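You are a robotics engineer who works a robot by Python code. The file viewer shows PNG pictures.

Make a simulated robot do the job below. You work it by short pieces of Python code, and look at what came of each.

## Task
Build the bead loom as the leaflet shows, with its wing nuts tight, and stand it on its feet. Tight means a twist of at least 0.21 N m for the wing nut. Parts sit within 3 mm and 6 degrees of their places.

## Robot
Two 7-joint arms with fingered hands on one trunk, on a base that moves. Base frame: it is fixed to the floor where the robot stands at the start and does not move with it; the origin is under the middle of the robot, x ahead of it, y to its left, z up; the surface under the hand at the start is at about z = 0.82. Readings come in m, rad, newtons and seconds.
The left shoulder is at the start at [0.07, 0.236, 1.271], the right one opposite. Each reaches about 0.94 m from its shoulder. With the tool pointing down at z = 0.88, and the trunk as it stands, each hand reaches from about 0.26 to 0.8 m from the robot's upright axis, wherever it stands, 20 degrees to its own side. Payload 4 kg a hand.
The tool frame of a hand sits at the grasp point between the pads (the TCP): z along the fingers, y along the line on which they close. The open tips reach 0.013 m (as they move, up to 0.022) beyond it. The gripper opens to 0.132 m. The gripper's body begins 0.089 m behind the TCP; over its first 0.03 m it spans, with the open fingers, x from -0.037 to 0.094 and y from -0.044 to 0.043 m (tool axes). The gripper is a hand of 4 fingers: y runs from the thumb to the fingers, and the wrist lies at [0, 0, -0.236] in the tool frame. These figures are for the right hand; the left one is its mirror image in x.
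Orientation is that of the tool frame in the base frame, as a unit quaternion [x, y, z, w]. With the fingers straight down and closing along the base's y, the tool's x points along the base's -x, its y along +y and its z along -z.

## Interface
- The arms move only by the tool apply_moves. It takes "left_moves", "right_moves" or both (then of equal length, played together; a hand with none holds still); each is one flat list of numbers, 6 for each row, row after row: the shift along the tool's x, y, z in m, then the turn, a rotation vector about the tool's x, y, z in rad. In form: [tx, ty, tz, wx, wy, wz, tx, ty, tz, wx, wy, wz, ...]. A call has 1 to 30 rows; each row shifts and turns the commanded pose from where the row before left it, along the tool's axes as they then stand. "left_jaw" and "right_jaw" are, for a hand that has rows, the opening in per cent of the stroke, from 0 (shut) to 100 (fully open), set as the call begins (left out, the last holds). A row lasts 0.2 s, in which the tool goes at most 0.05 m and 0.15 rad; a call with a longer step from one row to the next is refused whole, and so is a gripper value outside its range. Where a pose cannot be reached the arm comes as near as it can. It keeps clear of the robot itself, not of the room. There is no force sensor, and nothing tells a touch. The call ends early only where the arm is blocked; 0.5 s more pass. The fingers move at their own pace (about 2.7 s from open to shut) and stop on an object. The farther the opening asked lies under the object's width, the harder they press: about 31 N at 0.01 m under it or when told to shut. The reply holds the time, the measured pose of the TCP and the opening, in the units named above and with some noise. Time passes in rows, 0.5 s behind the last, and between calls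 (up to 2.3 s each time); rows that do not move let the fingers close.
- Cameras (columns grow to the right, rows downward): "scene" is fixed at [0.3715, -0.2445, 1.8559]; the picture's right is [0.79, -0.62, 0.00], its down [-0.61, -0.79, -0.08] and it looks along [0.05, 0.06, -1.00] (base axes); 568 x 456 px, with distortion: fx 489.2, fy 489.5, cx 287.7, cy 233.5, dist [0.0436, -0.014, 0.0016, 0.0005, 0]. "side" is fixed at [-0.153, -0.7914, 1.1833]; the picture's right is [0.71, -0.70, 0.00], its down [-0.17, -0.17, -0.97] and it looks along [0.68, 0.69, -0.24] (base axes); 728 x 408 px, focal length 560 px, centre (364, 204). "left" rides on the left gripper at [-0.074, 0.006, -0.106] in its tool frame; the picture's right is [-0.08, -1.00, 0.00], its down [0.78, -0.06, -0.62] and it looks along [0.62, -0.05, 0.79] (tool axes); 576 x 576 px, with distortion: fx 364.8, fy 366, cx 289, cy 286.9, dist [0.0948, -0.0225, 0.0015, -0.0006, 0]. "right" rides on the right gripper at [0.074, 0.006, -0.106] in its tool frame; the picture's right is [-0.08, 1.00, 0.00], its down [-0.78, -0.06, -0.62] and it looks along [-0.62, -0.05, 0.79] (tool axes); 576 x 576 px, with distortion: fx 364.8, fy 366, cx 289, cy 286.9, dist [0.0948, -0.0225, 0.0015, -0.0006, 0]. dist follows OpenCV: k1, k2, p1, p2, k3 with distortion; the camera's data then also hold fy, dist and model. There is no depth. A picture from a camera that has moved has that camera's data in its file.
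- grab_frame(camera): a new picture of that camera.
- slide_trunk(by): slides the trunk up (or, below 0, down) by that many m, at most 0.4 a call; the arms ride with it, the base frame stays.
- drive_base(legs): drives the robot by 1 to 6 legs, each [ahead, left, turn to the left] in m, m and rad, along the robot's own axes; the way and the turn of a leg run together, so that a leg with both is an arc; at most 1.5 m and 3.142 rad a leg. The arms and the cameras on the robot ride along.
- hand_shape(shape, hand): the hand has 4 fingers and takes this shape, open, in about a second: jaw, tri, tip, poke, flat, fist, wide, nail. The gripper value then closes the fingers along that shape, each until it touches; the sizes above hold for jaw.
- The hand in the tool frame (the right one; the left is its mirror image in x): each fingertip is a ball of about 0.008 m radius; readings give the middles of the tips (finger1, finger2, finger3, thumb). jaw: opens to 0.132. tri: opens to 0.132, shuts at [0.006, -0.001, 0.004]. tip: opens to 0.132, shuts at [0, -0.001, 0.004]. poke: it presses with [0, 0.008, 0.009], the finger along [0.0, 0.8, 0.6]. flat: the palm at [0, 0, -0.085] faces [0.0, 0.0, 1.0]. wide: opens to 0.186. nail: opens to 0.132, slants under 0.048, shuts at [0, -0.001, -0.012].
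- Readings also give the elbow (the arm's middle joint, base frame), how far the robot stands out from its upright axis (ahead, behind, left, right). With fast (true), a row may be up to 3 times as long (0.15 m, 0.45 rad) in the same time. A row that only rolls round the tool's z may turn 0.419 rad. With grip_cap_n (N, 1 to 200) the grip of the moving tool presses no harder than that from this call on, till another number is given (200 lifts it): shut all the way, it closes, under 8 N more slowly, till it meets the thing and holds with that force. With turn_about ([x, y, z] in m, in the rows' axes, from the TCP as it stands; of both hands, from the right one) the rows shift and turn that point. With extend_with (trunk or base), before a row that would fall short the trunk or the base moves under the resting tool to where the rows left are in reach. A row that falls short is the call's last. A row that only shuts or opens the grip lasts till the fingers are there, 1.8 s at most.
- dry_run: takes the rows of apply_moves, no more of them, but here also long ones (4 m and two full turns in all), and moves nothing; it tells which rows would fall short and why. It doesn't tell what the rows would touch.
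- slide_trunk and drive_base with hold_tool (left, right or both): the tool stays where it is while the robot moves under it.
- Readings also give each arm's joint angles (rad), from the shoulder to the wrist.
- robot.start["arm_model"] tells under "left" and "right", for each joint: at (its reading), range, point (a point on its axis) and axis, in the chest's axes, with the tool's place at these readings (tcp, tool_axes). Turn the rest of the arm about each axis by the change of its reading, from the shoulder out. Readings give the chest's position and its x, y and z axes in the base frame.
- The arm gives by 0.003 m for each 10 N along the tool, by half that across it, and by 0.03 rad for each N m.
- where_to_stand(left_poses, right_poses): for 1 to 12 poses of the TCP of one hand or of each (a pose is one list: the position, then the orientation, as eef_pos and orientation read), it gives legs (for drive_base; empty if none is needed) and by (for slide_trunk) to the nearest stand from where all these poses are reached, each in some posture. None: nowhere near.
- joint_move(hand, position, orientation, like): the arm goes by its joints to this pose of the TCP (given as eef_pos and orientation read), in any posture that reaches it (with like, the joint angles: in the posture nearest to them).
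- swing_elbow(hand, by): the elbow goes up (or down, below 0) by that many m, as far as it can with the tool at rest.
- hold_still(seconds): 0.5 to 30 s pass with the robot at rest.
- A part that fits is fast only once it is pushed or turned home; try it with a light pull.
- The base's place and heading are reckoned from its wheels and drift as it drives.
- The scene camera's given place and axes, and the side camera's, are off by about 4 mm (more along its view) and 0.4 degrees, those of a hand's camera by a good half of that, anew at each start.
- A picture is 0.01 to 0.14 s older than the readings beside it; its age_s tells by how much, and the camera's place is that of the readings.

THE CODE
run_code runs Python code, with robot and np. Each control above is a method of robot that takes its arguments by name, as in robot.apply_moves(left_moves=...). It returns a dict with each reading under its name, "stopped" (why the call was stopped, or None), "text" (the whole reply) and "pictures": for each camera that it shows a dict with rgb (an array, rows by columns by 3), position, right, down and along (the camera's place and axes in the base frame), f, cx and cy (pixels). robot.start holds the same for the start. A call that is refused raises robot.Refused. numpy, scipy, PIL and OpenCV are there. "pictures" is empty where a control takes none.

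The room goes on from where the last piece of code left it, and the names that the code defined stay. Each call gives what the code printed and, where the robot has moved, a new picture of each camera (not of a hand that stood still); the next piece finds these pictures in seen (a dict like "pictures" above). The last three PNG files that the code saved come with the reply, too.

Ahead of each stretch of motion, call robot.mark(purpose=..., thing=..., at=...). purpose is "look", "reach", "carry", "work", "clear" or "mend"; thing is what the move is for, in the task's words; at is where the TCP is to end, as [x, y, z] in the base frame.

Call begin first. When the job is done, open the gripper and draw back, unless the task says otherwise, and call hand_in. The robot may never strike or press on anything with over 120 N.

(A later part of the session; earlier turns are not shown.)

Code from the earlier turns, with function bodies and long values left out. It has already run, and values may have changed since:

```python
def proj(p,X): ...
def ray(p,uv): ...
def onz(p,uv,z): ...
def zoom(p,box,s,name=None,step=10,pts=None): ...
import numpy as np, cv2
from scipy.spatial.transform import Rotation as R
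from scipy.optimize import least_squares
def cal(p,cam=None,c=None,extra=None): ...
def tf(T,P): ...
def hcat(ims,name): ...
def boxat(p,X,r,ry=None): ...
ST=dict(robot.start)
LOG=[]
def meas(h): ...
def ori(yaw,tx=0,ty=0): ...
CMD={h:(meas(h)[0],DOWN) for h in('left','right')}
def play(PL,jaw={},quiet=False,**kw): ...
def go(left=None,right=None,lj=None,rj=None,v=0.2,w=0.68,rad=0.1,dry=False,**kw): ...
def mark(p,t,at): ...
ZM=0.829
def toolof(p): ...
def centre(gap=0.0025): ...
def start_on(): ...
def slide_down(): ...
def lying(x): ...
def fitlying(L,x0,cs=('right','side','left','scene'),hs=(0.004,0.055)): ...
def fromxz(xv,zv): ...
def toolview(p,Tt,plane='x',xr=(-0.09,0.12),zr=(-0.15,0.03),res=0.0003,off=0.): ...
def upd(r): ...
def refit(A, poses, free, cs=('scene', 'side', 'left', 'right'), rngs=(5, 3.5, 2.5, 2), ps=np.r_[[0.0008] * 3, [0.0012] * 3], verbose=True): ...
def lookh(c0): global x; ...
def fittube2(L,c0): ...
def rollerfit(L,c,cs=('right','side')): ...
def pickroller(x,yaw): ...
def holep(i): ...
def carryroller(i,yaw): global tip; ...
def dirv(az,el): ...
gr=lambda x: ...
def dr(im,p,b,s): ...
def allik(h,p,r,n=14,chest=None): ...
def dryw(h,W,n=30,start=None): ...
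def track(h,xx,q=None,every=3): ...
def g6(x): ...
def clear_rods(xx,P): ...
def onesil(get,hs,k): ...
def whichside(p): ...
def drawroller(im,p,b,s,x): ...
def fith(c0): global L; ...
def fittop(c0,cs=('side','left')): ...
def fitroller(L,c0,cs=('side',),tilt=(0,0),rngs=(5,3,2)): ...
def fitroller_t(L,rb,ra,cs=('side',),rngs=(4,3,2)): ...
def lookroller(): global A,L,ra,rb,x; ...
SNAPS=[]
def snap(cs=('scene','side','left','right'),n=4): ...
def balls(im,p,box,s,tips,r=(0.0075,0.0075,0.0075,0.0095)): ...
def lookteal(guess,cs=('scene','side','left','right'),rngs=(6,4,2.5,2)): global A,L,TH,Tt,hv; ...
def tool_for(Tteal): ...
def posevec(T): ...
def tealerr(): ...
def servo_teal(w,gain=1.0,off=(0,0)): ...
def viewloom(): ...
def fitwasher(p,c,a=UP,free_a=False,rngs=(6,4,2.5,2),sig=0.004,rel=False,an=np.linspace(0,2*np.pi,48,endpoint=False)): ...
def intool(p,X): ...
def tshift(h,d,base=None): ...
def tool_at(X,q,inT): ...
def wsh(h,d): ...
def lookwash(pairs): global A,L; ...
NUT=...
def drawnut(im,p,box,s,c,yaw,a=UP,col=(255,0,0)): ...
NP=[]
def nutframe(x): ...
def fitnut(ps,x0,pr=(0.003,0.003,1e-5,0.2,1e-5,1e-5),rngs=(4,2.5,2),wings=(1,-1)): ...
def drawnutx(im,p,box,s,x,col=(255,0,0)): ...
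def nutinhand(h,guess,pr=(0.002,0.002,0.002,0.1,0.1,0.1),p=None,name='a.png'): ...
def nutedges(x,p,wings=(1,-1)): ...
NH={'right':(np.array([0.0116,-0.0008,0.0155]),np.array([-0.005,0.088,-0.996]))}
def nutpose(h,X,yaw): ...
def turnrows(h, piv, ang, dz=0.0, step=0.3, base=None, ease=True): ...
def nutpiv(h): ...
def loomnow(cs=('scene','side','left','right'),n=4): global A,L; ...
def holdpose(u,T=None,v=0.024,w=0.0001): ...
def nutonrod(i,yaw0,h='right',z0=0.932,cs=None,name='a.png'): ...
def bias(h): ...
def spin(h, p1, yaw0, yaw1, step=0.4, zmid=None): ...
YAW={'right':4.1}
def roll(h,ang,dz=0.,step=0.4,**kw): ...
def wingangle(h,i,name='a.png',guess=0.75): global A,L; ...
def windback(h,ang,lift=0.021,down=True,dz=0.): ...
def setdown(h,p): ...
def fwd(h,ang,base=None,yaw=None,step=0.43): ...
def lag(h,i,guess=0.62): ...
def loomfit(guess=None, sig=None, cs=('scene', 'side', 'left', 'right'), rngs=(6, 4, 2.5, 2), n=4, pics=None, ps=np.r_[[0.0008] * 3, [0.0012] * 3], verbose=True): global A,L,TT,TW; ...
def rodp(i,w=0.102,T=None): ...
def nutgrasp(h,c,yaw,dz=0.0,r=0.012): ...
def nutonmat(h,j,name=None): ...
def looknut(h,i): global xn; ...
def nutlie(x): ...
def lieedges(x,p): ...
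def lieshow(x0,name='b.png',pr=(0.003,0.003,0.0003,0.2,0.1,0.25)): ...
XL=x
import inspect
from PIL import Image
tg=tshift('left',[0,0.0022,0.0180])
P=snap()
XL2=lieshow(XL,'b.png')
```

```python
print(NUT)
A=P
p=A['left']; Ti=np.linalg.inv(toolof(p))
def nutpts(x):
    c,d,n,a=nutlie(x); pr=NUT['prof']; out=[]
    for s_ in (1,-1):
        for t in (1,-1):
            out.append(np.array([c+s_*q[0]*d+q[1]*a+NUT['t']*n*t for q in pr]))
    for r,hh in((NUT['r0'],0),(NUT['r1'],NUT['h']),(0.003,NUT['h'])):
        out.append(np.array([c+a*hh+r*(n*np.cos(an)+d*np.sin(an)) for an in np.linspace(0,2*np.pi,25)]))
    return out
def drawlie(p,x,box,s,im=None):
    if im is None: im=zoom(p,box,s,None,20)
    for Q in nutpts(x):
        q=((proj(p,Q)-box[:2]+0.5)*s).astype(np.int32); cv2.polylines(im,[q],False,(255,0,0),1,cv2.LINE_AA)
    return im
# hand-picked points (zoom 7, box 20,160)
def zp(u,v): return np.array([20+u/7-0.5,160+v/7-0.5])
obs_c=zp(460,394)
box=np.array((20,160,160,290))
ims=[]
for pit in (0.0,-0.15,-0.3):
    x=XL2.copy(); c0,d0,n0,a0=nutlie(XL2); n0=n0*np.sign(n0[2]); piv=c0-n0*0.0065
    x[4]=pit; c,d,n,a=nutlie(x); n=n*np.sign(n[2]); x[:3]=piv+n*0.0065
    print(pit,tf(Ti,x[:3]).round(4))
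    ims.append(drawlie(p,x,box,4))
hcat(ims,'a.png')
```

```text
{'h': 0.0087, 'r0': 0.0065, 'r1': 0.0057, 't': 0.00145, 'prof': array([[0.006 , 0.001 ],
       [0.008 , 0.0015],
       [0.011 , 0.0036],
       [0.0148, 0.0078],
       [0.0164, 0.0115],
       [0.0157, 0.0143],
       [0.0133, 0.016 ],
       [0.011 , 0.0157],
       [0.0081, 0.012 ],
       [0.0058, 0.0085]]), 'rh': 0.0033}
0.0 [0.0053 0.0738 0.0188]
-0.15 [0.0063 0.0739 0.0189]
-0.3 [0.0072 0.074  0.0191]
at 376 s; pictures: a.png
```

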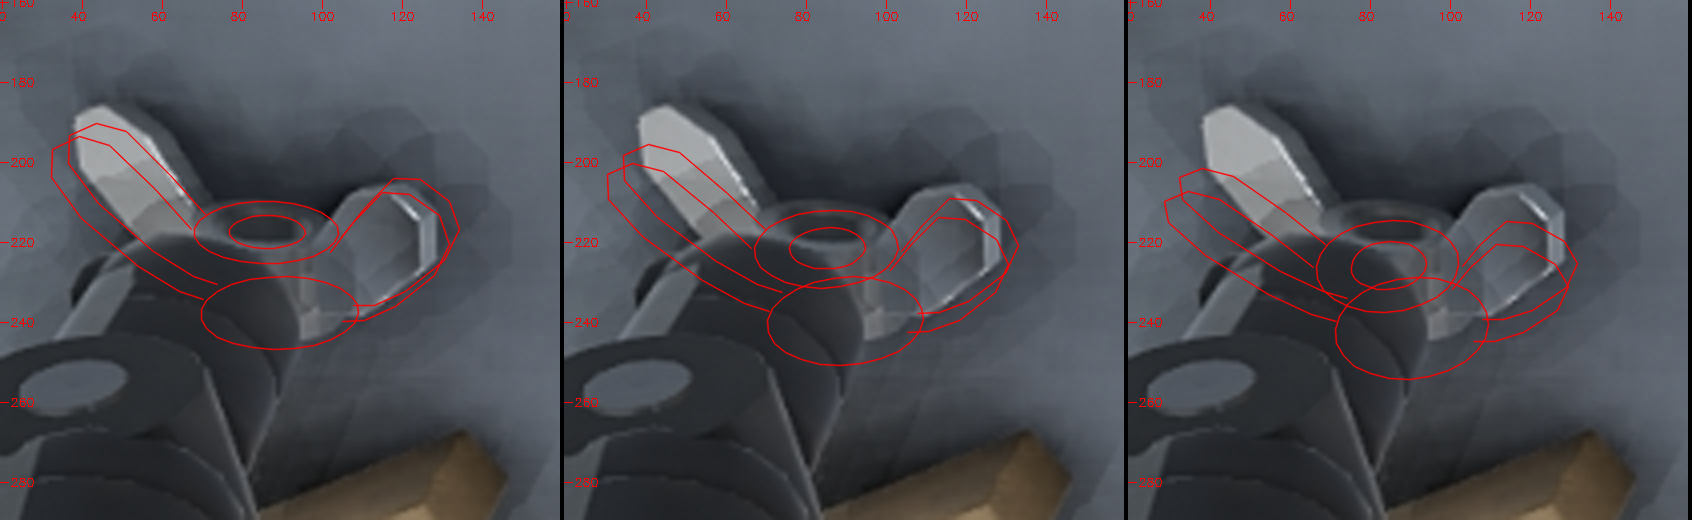

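```python
ims=[]
for pit in (0.3,0.2,0.1):
    x=XL2.copy(); c0,d0,n0,a0=nutlie(XL2); n0=n0*np.sign(n0[2]); piv=c0-n0*0.0065
    x[4]=pit; c,d,n,a=nutlie(x); n=n*np.sign(n[2]); x[:3]=piv+n*0.0065
    print(pit,tf(Ti,x[:3]).round(4))
    ims.append(drawlie(p,x,box,4))
hcat(ims,'a.png')
print(ST['left_fingertips'], toolof(p)[:3,3])
```

```text
0.3 [0.0034 0.0736 0.0191]
0.2 [0.004  0.0737 0.0189]
0.1 [0.0047 0.0738 0.0188]
[[-0.0232, 0.1029, -0.0124], [0.0, 0.0738, 0.0055], [0.0234, 0.102, -0.0119], [0.0003, -0.0748, 0.0036]] [0.5276 0.0812 0.8546]
at 376 s; pictures: a.png
```

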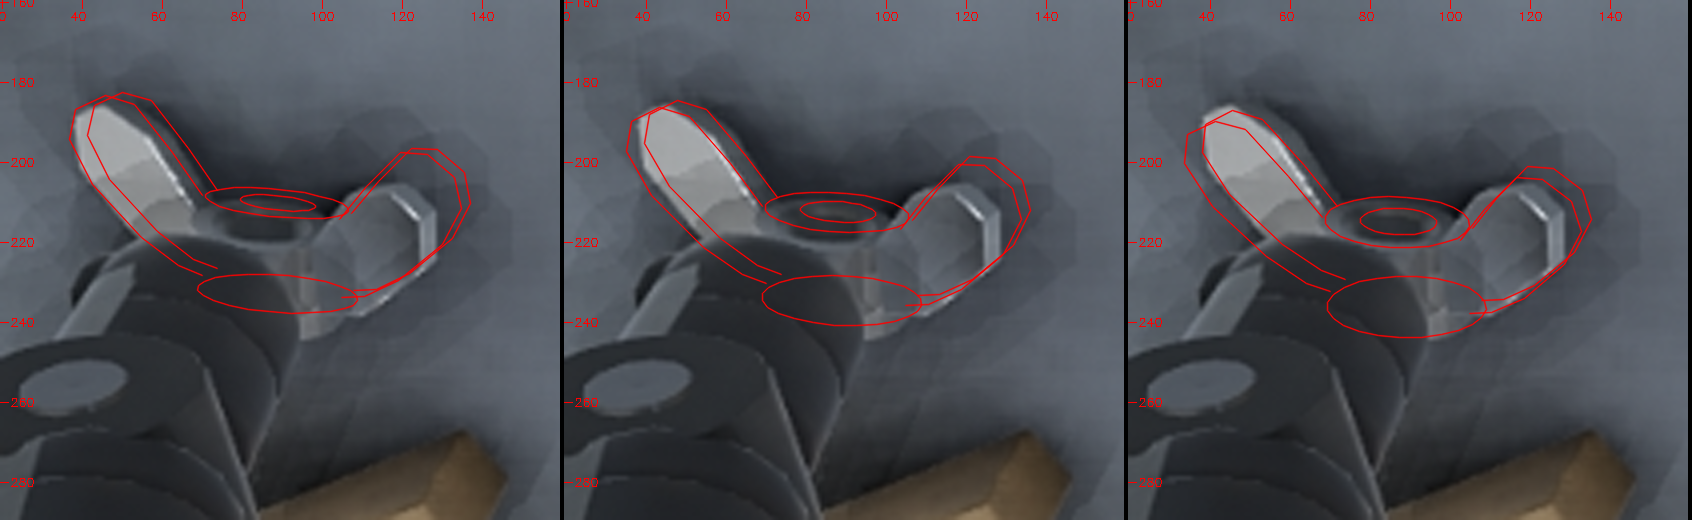

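```python
pold=[s for s in SNAPS if abs(s[0]-374.9)<0.3][-1][1]['left']
bo=boxat(pold,XL2[:3],70,60); print(bo)
def zo(u,v): return np.array([bo[0]+u/6-0.5,bo[1]+v/6-0.5])
c0,d0,n0,a0=nutlie(XL2); sgn=np.sign(n0[2]); n0u=n0*sgn
def backp(q):
    r=ray(pold,q); o=cal(pold)['position'] if 'cal' not in pold else pold['position']
    r=r[1] if isinstance(r,tuple) else r
    o=pold['position']; t=((c0+n0u*NUT['t'])-o)@n0u/(r@n0u); X=o+r*t; return X
oldpts=[(159,182),(166,102),(214,87),(279,128),(330,228),(641,170)]
oldR=[(507,258),(562,185),(625,168),(667,204),(666,275),(575,364)]
V=[backp(zo(*q)) for q in oldpts[:5]+oldR]
loc_=[((X-c0)@d0,(X-c0)@a0) for X in V]; print(np.round(loc_,4))
newp={0:(141,288),1:(131,208),2:(179,184),3:(262,242),6:(610,340),7:(686,336),8:(735,386),9:(734,472),10:(630,552)}
def res(x):
    c,d,n,a=nutlie(x); r=[]
    for k,q in newp.items(): r+=list(proj(p,np.array([c+loc_[k][0]*d+loc_[k][1]*a+NUT['t']*n*sgn]))[0]-zp(*q))
    r+=list(proj(p,np.array([c+a*NUT['h']]))[0]-zp(462,395))
    return np.r_[r,(x[2]-XL2[2])/0.0004]
s=least_squares(res,XL2,x_scale=[.001,.001,.001,.1,.1,.1]); x=s.x; print(x.round(4),np.abs(s.fun).max().round(2), tf(Ti,x[:3]).round(4),(Ti[:3,:3]@nutlie(x)[3]).round(3),(Ti[:3,:3]@nutlie(x)[1]).round(3))
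Image.fromarray(drawlie(p,x,box,7)).save('a.png'); XL3=x
```

```text
[ 31 149 171 269]
[[ 0.0158  0.0095]
 [ 0.0151  0.0147]
 [ 0.0122  0.0163]
 [ 0.0083  0.0145]
 [ 0.0054  0.0085]
 [-0.0058  0.0087]
 [-0.0092  0.0143]
 [-0.0133  0.0162]
 [-0.016   0.0144]
 [-0.0161  0.0095]
 [-0.0103  0.0022]]
[ 0.5912  0.041   0.8356  3.9374  0.0786 -0.193 ] 1.37 [0.0047 0.075  0.0191] [-0.986 -0.148  0.079] [-0.13   0.972  0.193]
at 376 s; pictures: a.png
```

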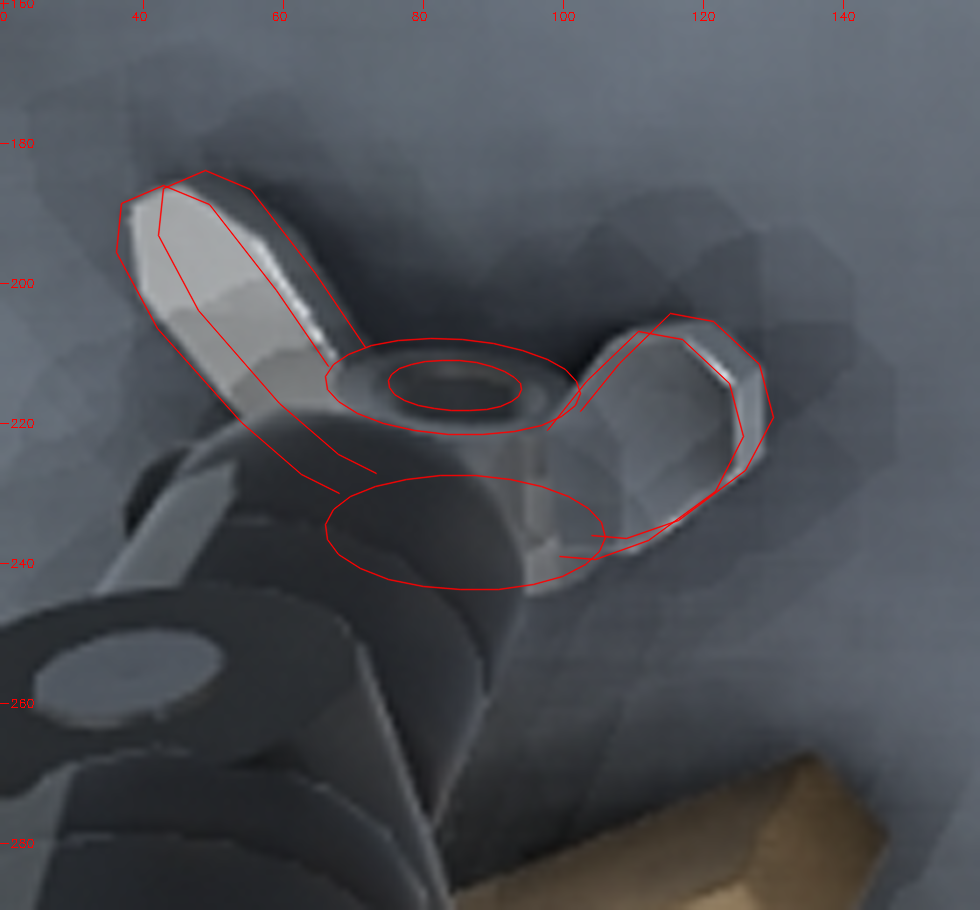

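```python
dv=np.array([0.986,0.148,0])
b=CMD['left']
ps=[tshift('left',np.array([0,0.0005,0.0012])+dv*s,b) for s in (0.0,0.003,0.007,0.011,0.015,0.018)]
mark('mend','wing nut',ps[-1][0])
play({'left':ps})
A=snap()
zoom(A['left'],(10,150,170,300),6,'a.png')
print(toolof(A['left'])[:3,3], ST['left_fingertips'])
```

```text
t 377.5 rows 6
left pos [0.5405 0.0947 0.8547] err mm [-1.9  2.6  2.7] rot err mrad [-2.7 -3.6  1.7] open 0.1319 j [ 1.7   0.3  -2.1   1.58 -1.08  0.11  2.22]
[0.5414 0.0936 0.8536] [[-0.0232, 0.1029, -0.0124], [0.0001, 0.0726, 0.0052], [0.0234, 0.102, -0.0119], [0.0003, -0.0748, 0.0036]]
at 378 s; pictures: scene, left, side, a.png
```

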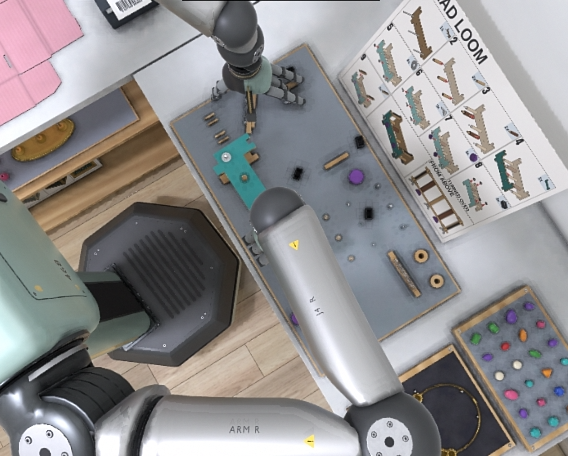

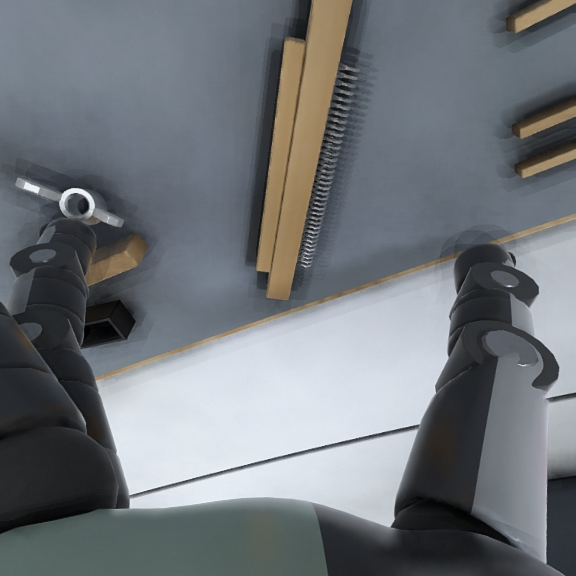

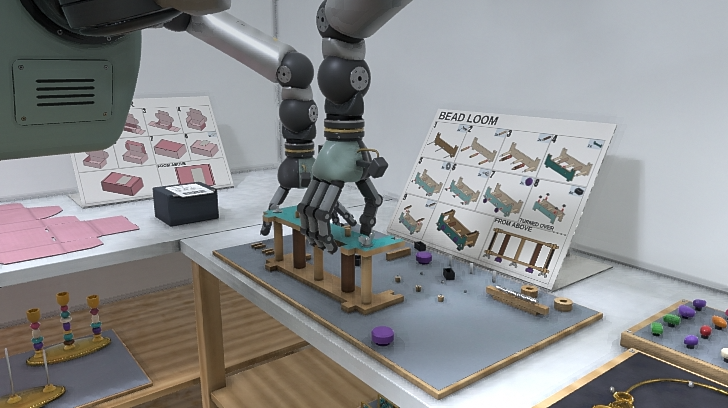

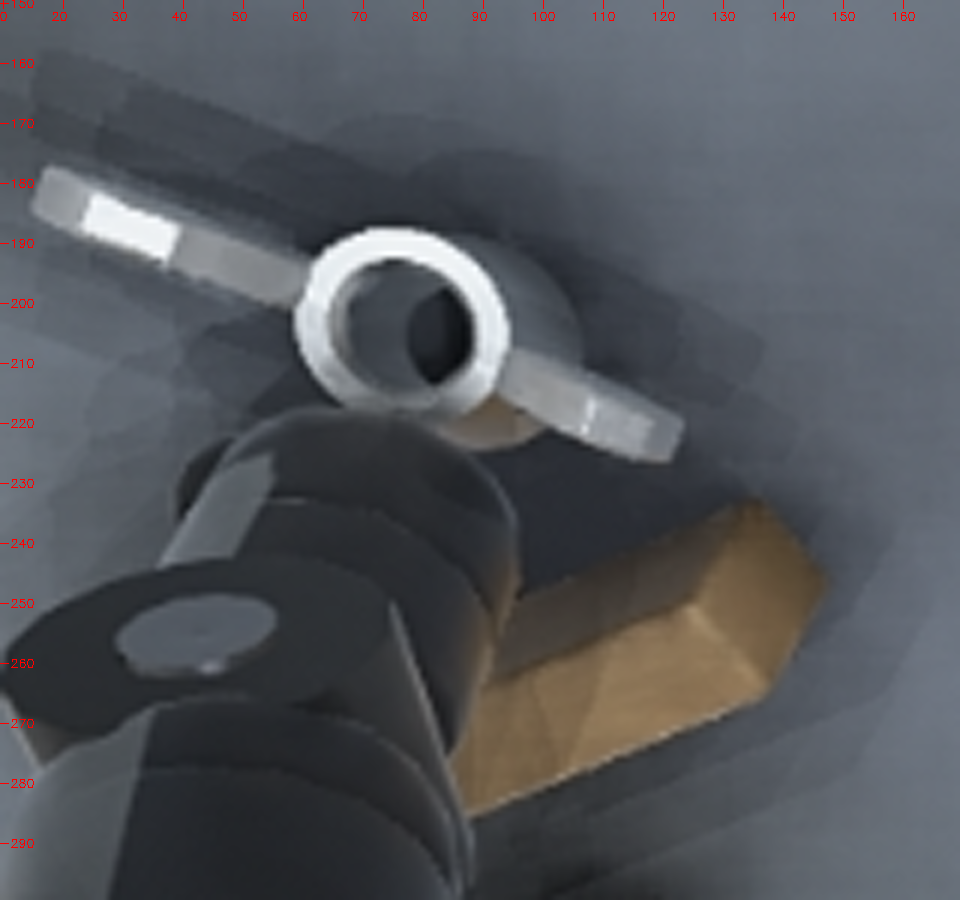

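```python
b=CMD['left']
ps=[tshift('left',dv*s+np.array([0,0,-z]),b) for s,z in ((0.002,0.0005),(0.004,0.003),(0.004,0.010),(0.002,0.022),(0.0,0.030))]
mark('mend','wing nut',ps[-1][0])
play({'left':ps})
A=snap()
zoom(A['left'],(30,120,190,270),6,'a.png')
print(toolof(A['left'])[:3,3], ST['left_fingertips'])
```

```text
t 379.2 rows 5
left pos [0.5404 0.094  0.8824] err mm [-2.   1.9  0.4] rot err mrad [-0.9 -2.7  1.7] open 0.1322 j [ 1.75  0.32 -2.07  1.61 -1.12  0.14  2.22]
[0.5401 0.0951 0.8835] [[-0.0232, 0.1029, -0.0124], [-0.0001, 0.0743, 0.0065], [0.0234, 0.102, -0.0119], [0.0003, -0.0748, 0.0036]]
at 379 s; pictures: scene, left, side, a.png
```

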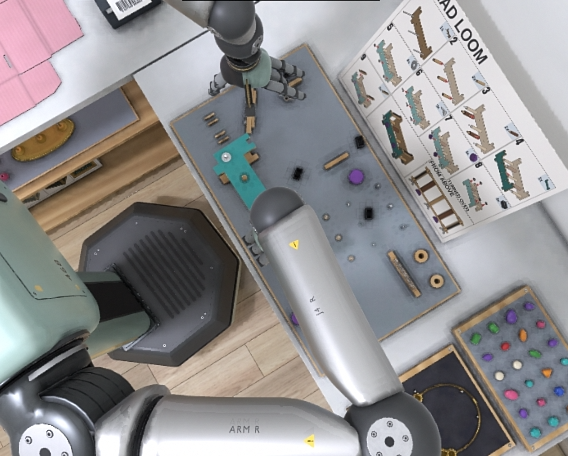

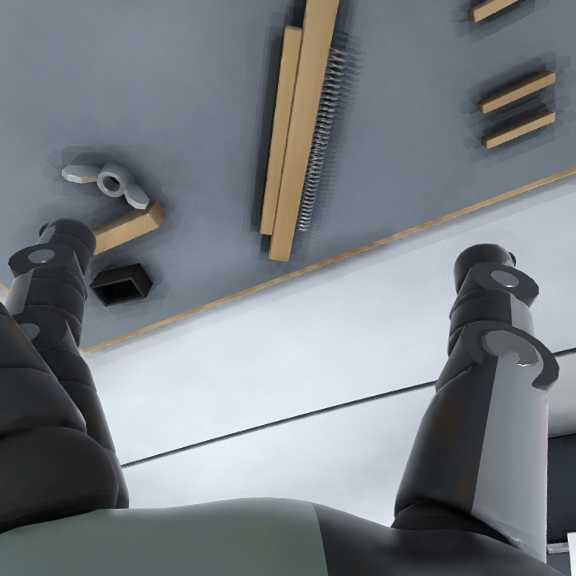

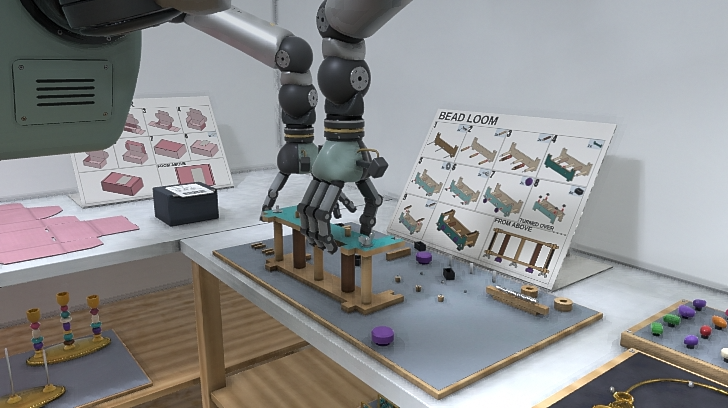

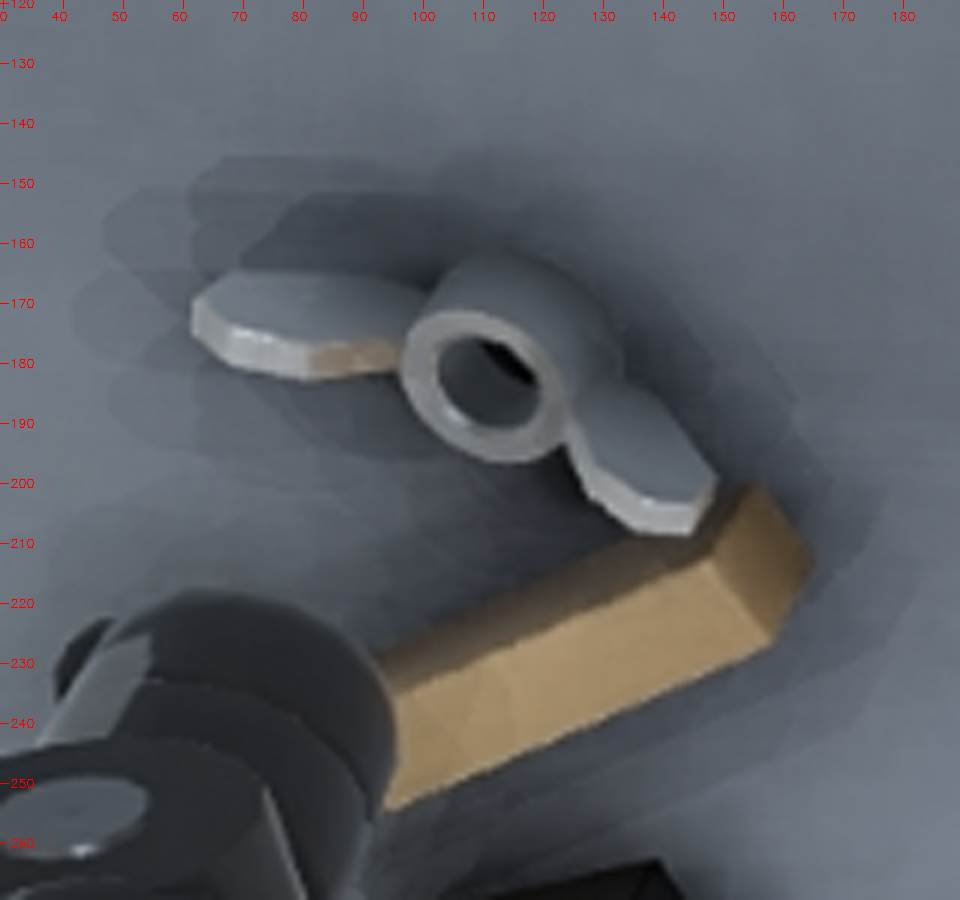

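```python
p=A['left']; T=toolof(p)
def z6(u,v): return np.array([30+u/6-0.5,120+v/6-0.5])
ctop=onz(p,z6(487,385),ZM+0.0087); wl=onz(p,z6(260,355),ZM+0.016); wr=onz(p,z6(665,518),ZM+0.016)
print(ctop,wl,wr, np.arctan2(*(wl-wr)[1::-1]))
for q in [(713,560),(775,638),(400,692),(390,810)]: print('rail top',onz(p,z6(*q),ZM+0.013).round(4))
for q in [(757,483),(815,570),(380,662)]: print('rail bot',onz(p,z6(*q),ZM).round(4))
print(NP)
yw=np.arctan2(*(wl-wr)[1::-1])
NP[9]=(np.r_[ctop[:2],ZM],yw) if isinstance(NP,dict) else None
```

```text
[0.5968 0.0479 0.8377] [0.6032 0.0384 0.845 ] [0.5892 0.0601 0.845 ] -0.998969890432376
rail top [0.5906 0.0648 0.842 ]
rail top [0.5913 0.0718 0.842 ]
rail top [0.6185 0.061  0.842 ]
rail top [0.6276 0.0679 0.842 ]
rail bot [0.591  0.0646 0.829 ]
rail bot [0.5924 0.0724 0.829 ]
rail bot [0.6281 0.0608 0.829 ]
[(array([0.5964, 0.0262, 0.829 ]), np.float64(1.1443907592983737)), (array([ 0.385 , -0.3372,  0.829 ]), 0.245), (array([ 0.3924, -0.4059,  0.829 ]), np.float64(0.5442851293238955))]
Traceback (most recent call last):
  File "code165", line 9, in <module>
    NP[9]=(np.r_[ctop[:2],ZM],yw) if isinstance(NP,dict) else None
    ~~^^^
IndexError: list assignment index out of range
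at 379 s; pictures: none, as the robot has not moved
```

```python
NP[0]=(np.r_[ctop[:2],ZM],yw)
c,d,im=nutonmat('left',0); Image.fromarray(im).save('a.png')
xf=fitnut([p],np.r_[NP[0][0],NP[0][1],0,0],(0.003,0.003,0.0003,0.2,1e-5,1e-5)); print(xf)
NP[0]=(np.r_[xf[:2],ZM],xf[3]); yawg=xf[3]+np.pi
g=nutgrasp('left',NP[0][0],yawg); print(g[0],yawg)
th=g[0]+g[1].apply([0,-0.0175,0.004]); print('thumb',th, 'gap to rail', (0.0646-0.118*(th[0]-0.591))-th[1]-0.0095)
print(NH)
```

```text
fit: [('left', 59, 0.39)]
  fit: [('left', 59, 0.39)]
left [ 0.5972  0.0482  0.8289 -1.009   0.      0.    ] in tool [-0.0047  0.0738  0.0546] wing [-0.374  0.927  0.   ] [-0.0001  0.0743  0.0065  0.0003 -0.0748  0.0036]
  fit: [('left', 59, 0.4)]
[ 0.5972  0.0482  0.829  -1.009   0.      0.    ]
[0.604  0.0383 0.8452] 2.132559649884696
thumb [0.6188 0.0476 0.8412] gap to rail 0.004231356922682764
{'right': (array([ 0.0114, -0.0009,  0.0154]), array([-0.003,  0.1  , -0.995])), 'left': (array([-0.0107, -0.0016,  0.0162]), array([-0.155,  0.125, -0.98 ]))}
at 379 s; pictures: a.png
```

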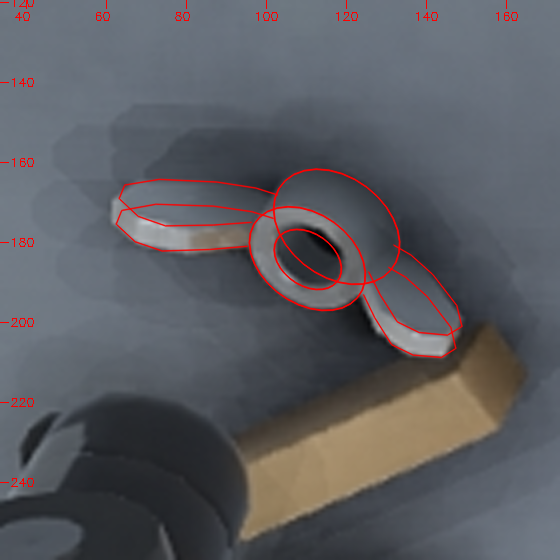

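```python
print(len(LOG), type(LOG[-1]))
print(LOG[-1] if not isinstance(LOG[-1],dict) else {k:(v if not isinstance(v,(list,np.ndarray)) or len(v)<8 else len(v)) for k,v in LOG[-1].items() if k not in('pictures','text','arm_model')})
```

```text
171 <class 'dict'>
{'stopped': None, 't': 379.2, 'left_eef_pos': [0.5404, 0.094, 0.8824], 'left_orientation': [0.89, 0.456, 0.001, 0.001], 'left_opening': 0.1322, 'left_shape': 'tip', 'left_fingertips': [[-0.0232, 0.1029, -0.0124], [-0.0001, 0.0743, 0.0065], [0.0234, 0.102, -0.0119], [0.0003, -0.0748, 0.0036]], 'left_joint angles': [1.747, 0.325, -2.066, 1.613, -1.122, 0.143, 2.225], 'left_elbow': [0.4041, 0.3202, 1.3144], 'right_eef_pos': [0.4062, -0.1812, 0.9276], 'right_orientation': [-0.679, 0.735, 0.003, -0.001], 'right_opening': 0.0654, 'right_shape': 'jaw', 'right_fingertips': [[0.023, 0.0405, 0.0048], [0.0001, 0.0412, 0.0052], [-0.0227, 0.0413, 0.0044], [0.0002, -0.0425, 0.0039]], 'right_joint angles': [1.869, 0.71, -2.039, 2.232, -1.222, 0.017, -0.019], 'right_elbow': [0.345, -0.4401, 1.3385], "left joints allow a turn about the tool's z of": [5.411, -0.873], 'trunk travel left (down, up)': [-0.751, 0.189], 'robot x, y, heading': [0.0007, 0.0003, 0.002], 'stands out': [0.651, 0.288, 0.397, 0.519], 'chest position': [0.0046, -0.0009, 1.2705], 'chest axes': [[1.0, 0.0, -0.0039], [0.0, 1.0, 0.0004], [0.0039, -0.0004, 1.0]]}
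at 379 s; pictures: none, as the robot has not moved
```

```python
def yawof(q):
    m=R.from_quat(q).as_matrix(); return np.arctan2(-m[1,0],-m[0,0])
for k,l in enumerate(LOG):
    if k>=112:
        s='%3d %6.1f'%(k,l['t'])
        for h in('left','right'):
            ft=np.array(l[h+'_fingertips'])
            s+=' | %s %s yaw %5.2f op %.4f f2 %.4f %.4f th %.4f %.4f j7 %5.2f'%(l[h+'_shape'],np.array(l[h+'_eef_pos']),yawof(l[h+'_orientation']),l[h+'_opening'],ft[1,1],ft[1,2],ft[3,1],ft[3,2],l[h+'_joint angles'][6])
        print(s)
```

```text
68 f2 0.0269 0.0054 th -0.0266 0.0035 j7  0.14 | jaw [ 0.3805 -0.2686  0.9466] yaw -1.50 op 0.0123 f2 0.0149 0.0068 th -0.0157 0.0017 j7  2.77
132  272.4 | jaw [ 0.4076 -0.0792  0.9287] yaw  1.45 op 0.0367 f2 0.0269 0.0054 th -0.0266 0.0035 j7  0.14 | jaw [ 0.3798 -0.2686  0.965 ] yaw  2.15 op 0.0125 f2 0.0138 0.0049 th -0.0156 0.0038 j7 -0.85
133  275.3 | jaw [ 0.4078 -0.0791  0.9286] yaw  1.45 op 0.0367 f2 0.0269 0.0054 th -0.0266 0.0035 j7  0.14 | jaw [ 0.3796 -0.2697  0.9453] yaw -1.50 op 0.0122 f2 0.0140 0.0054 th -0.0156 0.0038 j7  2.77
134  280.3 | jaw [ 0.4077 -0.0791  0.9282] yaw  1.45 op 0.0367 f2 0.0269 0.0054 th -0.0266 0.0035 j7  0.14 | jaw [ 0.3802 -0.2692  0.9447] yaw -1.50 op 0.0123 f2 0.0152 0.0060 th -0.0149 0.0027 j7  2.77
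135  285.3 | jaw [ 0.4078 -0.0792  0.9284] yaw  1.45 op 0.0366 f2 0.0269 0.0054 th -0.0266 0.0035 j7  0.14 | jaw [ 0.3806 -0.2688  0.9448] yaw -1.50 op 0.0112 f2 0.0135 0.0061 th -0.0162 0.0044 j7  2.77
136  287.9 | jaw [ 0.4078 -0.0793  0.9284] yaw  1.45 op 0.0366 f2 0.0269 0.0054 th -0.0266 0.0035 j7  0.14 | jaw [ 0.3803 -0.2696  0.9641] yaw  2.15 op 0.0133 f2 0.0142 0.0052 th -0.0162 0.0028 j7 -0.86
137  290.7 | jaw [ 0.4077 -0.0791  0.9284] yaw  1.45 op 0.0364 f2 0.0269 0.0054 th -0.0266 0.0035 j7  0.14 | jaw [ 0.3804 -0.27    0.9436] yaw -1.50 op 0.0128 f2 0.0142 0.0052 th -0.0162 0.0028 j7  2.78
138  294.9 | jaw [ 0.4077 -0.0792  0.9283] yaw  1.45 op 0.0364 f2 0.0269 0.0054 th -0.0266 0.0035 j7  0.14 | jaw [ 0.3807 -0.2701  0.9431] yaw  0.05 op 0.0118 f2 0.0150 0.0062 th -0.0157 0.0047 j7  1.22
139  296.4 | jaw [ 0.4078 -0.0791  0.9284] yaw  1.45 op 0.0364 f2 0.0269 0.0054 th -0.0266 0.0035 j7  0.14 | jaw [ 0.3788 -0.2692  0.9423] yaw -1.50 op 0.0119 f2 0.0135 0.0055 th -0.0155 0.0049 j7  2.77
140  300.5 | jaw [ 0.4087 -0.0796  0.9286] yaw  1.45 op 0.0366 f2 0.0267 0.0059 th -0.0286 0.0035 j7  0.13 | jaw [ 0.381  -0.2694  0.9433] yaw  0.60 op 0.0125 f2 0.0137 0.0061 th -0.0160 0.0021 j7  0.67
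141  303.2 | jaw [ 0.4089 -0.0796  0.9282] yaw  1.45 op 0.0371 f2 0.0263 0.0051 th -0.0286 0.0035 j7  0.13 | jaw [ 0.3808 -0.2696  0.9436] yaw -0.45 op 0.0125 f2 0.0137 0.0061 th -0.0160 0.0021 j7  1.72
142  305.6 | jaw [ 0.4087 -0.0796  0.9281] yaw  1.45 op 0.0371 f2 0.0263 0.0051 th -0.0286 0.0035 j7  0.13 | jaw [ 0.3813 -0.2693  0.9436] yaw -1.50 op 0.0125 f2 0.0137 0.0061 th -0.0160 0.0021 j7  2.77
143  310.5 | jaw [ 0.4074 -0.0792  0.9273] yaw  1.45 op 0.0370 f2 0.0273 0.0049 th -0.0286 0.0035 j7  0.13 | jaw [ 0.3812 -0.2691  0.9432] yaw  0.60 op 0.0126 f2 0.0137 0.0061 th -0.0160 0.0021 j7  0.67
144  312.9 | jaw [ 0.4078 -0.0796  0.9273] yaw  1.45 op 0.0370 f2 0.0273 0.0049 th -0.0286 0.0035 j7  0.13 | jaw [ 0.3814 -0.2694  0.9435] yaw -0.44 op 0.0125 f2 0.0137 0.0061 th -0.0160 0.0021 j7  1.71
145  314.8 | jaw [ 0.4067 -0.0781  0.9284] yaw  1.43 op 0.0370 f2 0.0268 0.0055 th -0.0286 0.0035 j7  0.11 | jaw [ 0.3798 -0.27    0.9431] yaw -1.48 op 0.0131 f2 0.0138 0.0040 th -0.0173 0.0041 j7  2.75
146  323.8 | jaw [ 0.4065 -0.0763  0.9297] yaw  1.44 op 0.0369 f2 0.0268 0.0055 th -0.0286 0.0035 j7  0.12 | jaw [ 0.3799 -0.2719  0.9434] yaw -1.50 op 0.0126 f2 0.0147 0.0057 th -0.0155 0.0033 j7  2.77
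147  326.1 | jaw [ 0.4103 -0.0546  0.9282] yaw  1.45 op 0.0370 f2 0.0266 0.0052 th -0.0286 0.0035 j7  0.12 | jaw [ 0.3802 -0.2801  0.9761] yaw -1.49 op 0.0350 f2 0.0247 0.0044 th -0.0262 0.0025 j7  2.76
148  330.4 | jaw [ 0.4307 -0.0347  0.9792] yaw  1.45 op 0.0694 f2 0.0429 0.0050 th -0.0445 0.0039 j7  0.07 | jaw [ 0.3802 -0.2805  0.9759] yaw -1.50 op 0.0350 f2 0.0247 0.0044 th -0.0262 0.0025 j7  2.75
149  331.2 | jaw [ 0.4305 -0.0346  0.9788] yaw  1.45 op 0.0694 f2 0.0429 0.0050 th -0.0445 0.0039 j7  0.07 | tip [ 0.3803 -0.2803  0.976 ] yaw -1.50 op 0.1267 f2 0.0715 0.0051 th -0.0709 0.0050 j7  2.75
150  332.1 | tip [ 0.4305 -0.0346  0.9789] yaw  1.45 op 0.1316 f2 0.0745 0.0056 th -0.0718 0.0056 j7  0.07 | tip [ 0.3803 -0.2803  0.976 ] yaw -1.50 op 0.1309 f2 0.0744 0.0042 th -0.0752 0.0022 j7  2.75
151  336.4 | tip [0.6012 0.0373 0.8653] yaw -2.00 op 0.0162 f2 0.0159 0.0046 th -0.0181 0.0036 j7  2.24 | tip [ 0.3735 -0.3402  0.8649] yaw -2.89 op 0.0159 f2 0.0158 0.0056 th -0.0175 0.0041 j7 -2.45
152  337.7 | tip [0.6013 0.0383 0.8455] yaw -2.00 op 0.0162 f2 0.0159 0.0046 th -0.0181 0.0036 j7  2.23 | tip [ 0.3744 -0.339   0.8456] yaw -2.89 op 0.0159 f2 0.0158 0.0056 th -0.0175 0.0041 j7 -2.46
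153  339.4 | tip [0.6012 0.0383 0.8452] yaw -2.00 op 0.0004 f2 0.0064 0.0046 th -0.0082 0.0032 j7  2.23 | tip [ 0.3744 -0.339   0.8454] yaw -2.89 op 0.0000 f2 0.0063 0.0044 th -0.0087 0.0036 j7 -2.46
154  340.9 | tip [0.5997 0.0353 0.886 ] yaw -2.00 op 0.0004 f2 0.0064 0.0046 th -0.0082 0.0032 j7  2.25 | tip [ 0.3734 -0.3429  0.8856] yaw -2.89 op 0.0000 f2 0.0063 0.0044 th -0.0087 0.0036 j7 -2.44
155  344.6 | tip [0.6    0.036  0.8864] yaw -2.00 op 0.0004 f2 0.0064 0.0046 th -0.0082 0.0032 j7  2.25 | tip [ 0.3916 -0.1295  0.9578] yaw -2.33 op 0.0000 f2 0.0063 0.0044 th -0.0087 0.0036 j7 -2.19
156  345.9 | tip [0.6002 0.0361 0.8862] yaw -2.00 op 0.0000 f2 0.0033 0.0027 th -0.0065 0.0020 j7  2.25 | tip [ 0.3903 -0.131   0.9474] yaw -2.33 op 0.0000 f2 0.0033 0.0035 th -0.0059 0.0018 j7 -2.19
157  347.2 | tip [0.6001 0.0356 0.8863] yaw -2.00 op 0.0000 f2 0.0033 0.0027 th -0.0065 0.0020 j7  2.25 | tip [ 0.3876 -0.125   0.9473] yaw -2.92 op 0.0000 f2 0.0033 0.0035 th -0.0059 0.0018 j7 -1.60
158  349.9 | tip [0.6    0.0359 0.8864] yaw -2.00 op 0.0000 f2 0.0033 0.0027 th -0.0065 0.0020 j7  2.25 | tip [ 0.3922 -0.1462  0.9793] yaw -3.08 op 0.0222 f2 0.0180 0.0051 th -0.0195 0.0039 j7 -1.55
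159  350.8 | tip [0.6    0.0358 0.8864] yaw -2.00 op 0.0000 f2 0.0033 0.0027 th -0.0065 0.0020 j7  2.25 | jaw [ 0.3923 -0.1459  0.9807] yaw -3.08 op 0.1312 f2 0.0705 0.0057 th -0.0711 0.0053 j7 -1.55
160  353.4 | tip [0.6    0.0357 0.8864] yaw -2.00 op 0.0000 f2 0.0033 0.0027 th -0.0065 0.0020 j7  2.25 | jaw [ 0.3989 -0.1875  0.9261] yaw  1.48 op 0.0661 f2 0.0410 0.0054 th -0.0428 0.0044 j7 -0.01
161  354.9 | tip [0.6004 0.0352 0.8872] yaw -2.00 op 0.0000 f2 0.0037 0.0029 th -0.0056 0.0036 j7  2.25 | jaw [ 0.3955 -0.1879  0.9297] yaw  1.48 op 0.0373 f2 0.0268 0.0059 th -0.0324 0.0041 j7 -0.01
162  359.1 | tip [0.4197 0.0087 0.9592] yaw -2.29 op 0.0000 f2 0.0069 0.0060 th -0.0030 0.0008 j7  2.51 | jaw [ 0.3969 -0.187   0.9388] yaw  1.47 op 0.0310 f2 0.0163 0.0050 th -0.0280 0.0017 j7  0.01
163  363.6 | tip [0.4196 0.0087 0.9593] yaw -2.29 op 0.0000 f2 0.0069 0.0060 th -0.0015 0.0006 j7  2.51 | jaw [ 0.3986 -0.1868  0.9392] yaw  1.47 op 0.0312 f2 0.0181 0.0033 th -0.0260 0.0025 j7  0.01
164  368.7 | tip [0.5908 0.0452 0.8789] yaw -2.19 op 0.0083 f2 0.0113 0.0048 th -0.0140 0.0026 j7  2.15 | jaw [ 0.4058 -0.1817  0.9276] yaw  1.49 op 0.0654 f2 0.0412 0.0052 th -0.0425 0.0039 j7 -0.02
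165  370.2 | tip [0.5906 0.0409 0.8529] yaw -2.19 op 0.0000 f2 0.0049 0.0049 th -0.0066 0.0029 j7  2.13 | jaw [ 0.4055 -0.1818  0.9275] yaw  1.49 op 0.0654 f2 0.0412 0.0052 th -0.0425 0.0039 j7 -0.02
166  371.7 | tip [0.5793 0.0265 0.8521] yaw -2.19 op 0.0000 f2 0.0049 0.0049 th -0.0066 0.0029 j7  2.17 | jaw [ 0.4058 -0.1819  0.9276] yaw  1.49 op 0.0654 f2 0.0412 0.0052 th -0.0425 0.0039 j7 -0.02
167  374.9 | tip [0.5261 0.0828 0.8731] yaw -2.19 op 0.1321 f2 0.0738 0.0055 th -0.0748 0.0036 j7  2.27 | jaw [ 0.4059 -0.1816  0.9274] yaw  1.49 op 0.0654 f2 0.0412 0.0052 th -0.0425 0.0039 j7 -0.02
168  375.8 | tip [0.5272 0.082  0.8533] yaw -2.19 op 0.1321 f2 0.0738 0.0055 th -0.0748 0.0036 j7  2.25 | jaw [ 0.4057 -0.1816  0.9275] yaw  1.49 op 0.0654 f2 0.0412 0.0052 th -0.0425 0.0039 j7 -0.02
169  377.5 | tip [0.5405 0.0947 0.8547] yaw -2.19 op 0.1319 f2 0.0726 0.0052 th -0.0748 0.0036 j7  2.22 | jaw [ 0.4061 -0.1814  0.9278] yaw  1.49 op 0.0654 f2 0.0412 0.0052 th -0.0425 0.0039 j7 -0.02
170  379.2 | tip [0.5404 0.094  0.8824] yaw -2.19 op 0.1322 f2 0.0743 0.0065 th -0.0748 0.0036 j7  2.23 | jaw [ 0.4062 -0.1812  0.9276] yaw  1.49 op 0.0654 f2 0.0412 0.0052 th -0.0425 0.0039 j7 -0.02
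at 379 s; pictures: none, as the robot has not moved
```

```python
print(bias('left'),bias('right'))
bl=np.array([-0.0018,0.002,0.001])
hv=nutgrasp('left',NP[0][0]-bl,yawg,0.020)
p0=CMD['left'][0]
mid=(p0+(hv[0]-p0)*0.75+[0,0,0.010],ori(4.087+(yawg-4.087)*0.8))
go(left=[mid,hv],dry=True)
mark('reach','wing nut',hv[0])
go(left=[mid,hv],right=[CMD['right']],lj=0.014,rj=0.044,v=0.12,w=0.7)
YAW['left']=yawg
A=snap()
c,d,im=nutonmat('left',0); Image.fromarray(im).save('a.png')
print(ST['right_fingertips'])
```

```text
[ 0.0465 -0.0469 -0.0029] [-0.0011 -0.0017  0.0001]
16 every row is in reach
left fingertips at the last pose, as now bent (base frame): [[0.505, 0.003, 0.877], [0.542, -0.001, 0.859], [0.53, -0.036, 0.877], [0.668, 0.078, 0.861]]
t 382.9 rows 16
left pos [0.6017 0.0369 0.8645] err mm [-4.1  0.6  0.3] rot err mrad [-0.8  2.7 -4.2] open 0.0154 j [ 1.73  0.04 -2.22  1.22 -1.01  0.36  0.21]
right pos [ 0.4061 -0.182   0.9281] err mm [-1.3  0.2  1. ] rot err mrad [ 0.3  3.3 -0.3] open 0.044 j [ 1.87  0.71 -2.04  2.23 -1.22  0.02 -0.02]
  fit: [('left', 67, 0.25)]
  fit: [('left', 67, 0.23)]
left [ 0.5962  0.0476  0.8287 -1.0112 -0.      0.    ] in tool [-0.0113  0.0002  0.0359] wing [ 1.    -0.004 -0.001] [ 0.      0.0151  0.0057  0.0003 -0.0171  0.0029]
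[[0.0232, 0.0313, 0.0064], [0.0, 0.0316, 0.0053], [-0.0229, 0.0314, 0.0056], [-0.0004, -0.0321, 0.0042]]
at 383 s; pictures: scene, right, left, side, a.png
```

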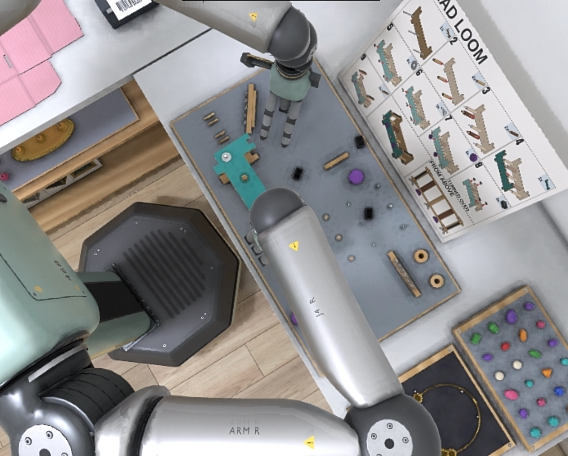

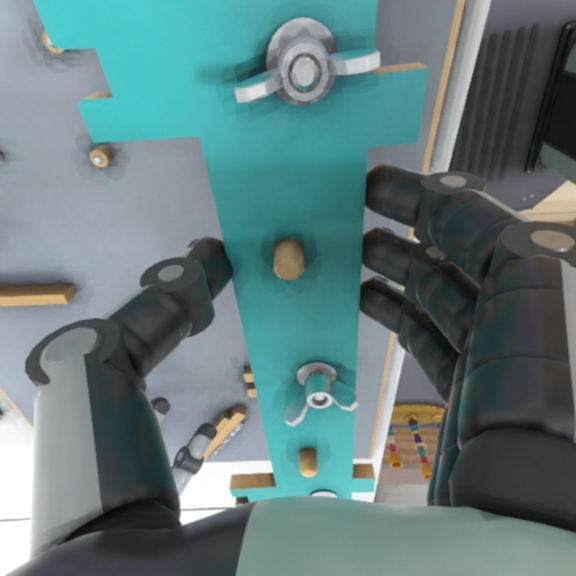

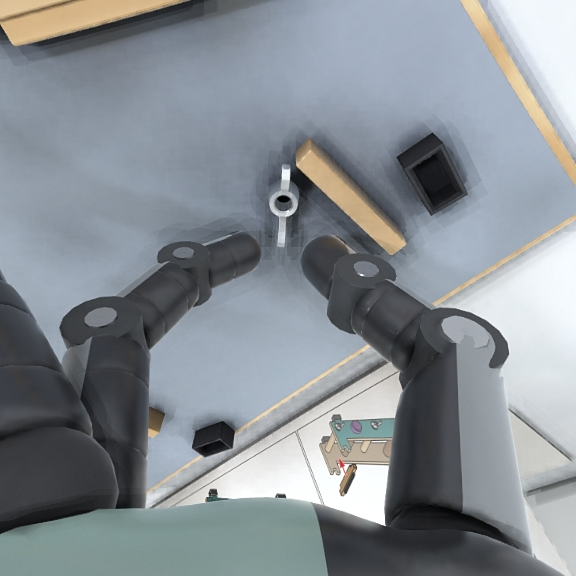

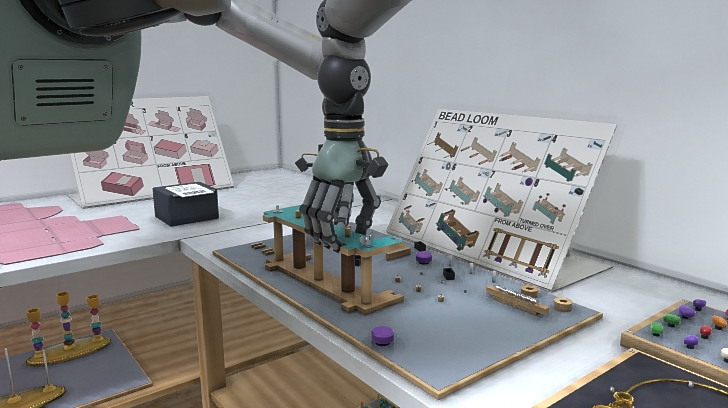

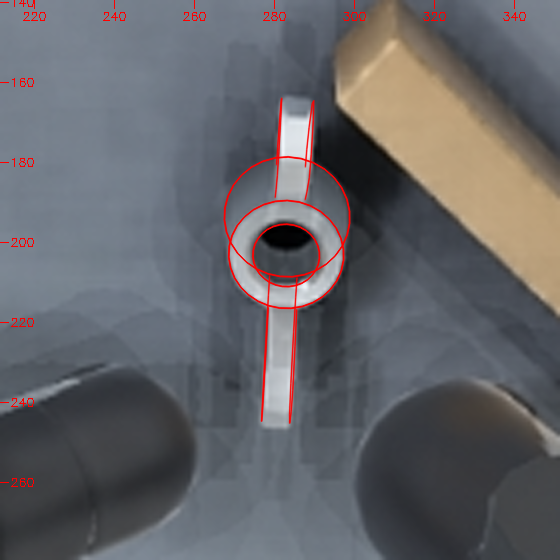

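```python
loomfit(cs=('scene','side','right'),sig=[0.003,0.003,0.0005,0.003,0.002,0.02])
print(rodp(-1,0.1025))
tg=tshift('left',[0.0003,0.0003,0.0198])
mark('reach','wing nut',tg[0])
go(left=[tg],v=0.05)
A=snap(('left',))
c,d,im=nutonmat('left',0); Image.fromarray(im).save('a.png')
```

```text
[('scene', 0, 6, 0.27), ('scene', 1, 77, 0.1), ('side', 0, 98, 0.1), ('side', 1, 71, 0.12), ('right', 0, 7, 0.14), ('right', 1, 142, 0.13)]
  loom [ 0.387  -0.1189  0.838 ] u [-0.077 -0.997 -0.003] v [ 0.997 -0.077  0.001] w [-0.001 -0.003  1.   ] moved [-0.1  0.2 -0.2 -0.5  1.4  0.2]
[0.4143 0.0011 0.9409]
t 384.0 rows 4
left pos [0.6042 0.0367 0.8457] err mm [-1.5  0.8  1.3] rot err mrad [-0.8  2.7 -3.2] open 0.0153 j [ 1.69  0.03 -2.23  1.18 -0.99  0.35  0.2 ]
  fit: [('left', 68, 0.32)]
  fit: [('left', 68, 0.22)]
left [ 0.5977  0.0463  0.8272 -1.0091 -0.      0.    ] in tool [-0.0133  0.0015  0.0167] wing [ 1.    -0.001 -0.001] [ 0.      0.0151  0.0057  0.0003 -0.0171  0.0029]
at 384 s; pictures: scene, left, side, a.png
```

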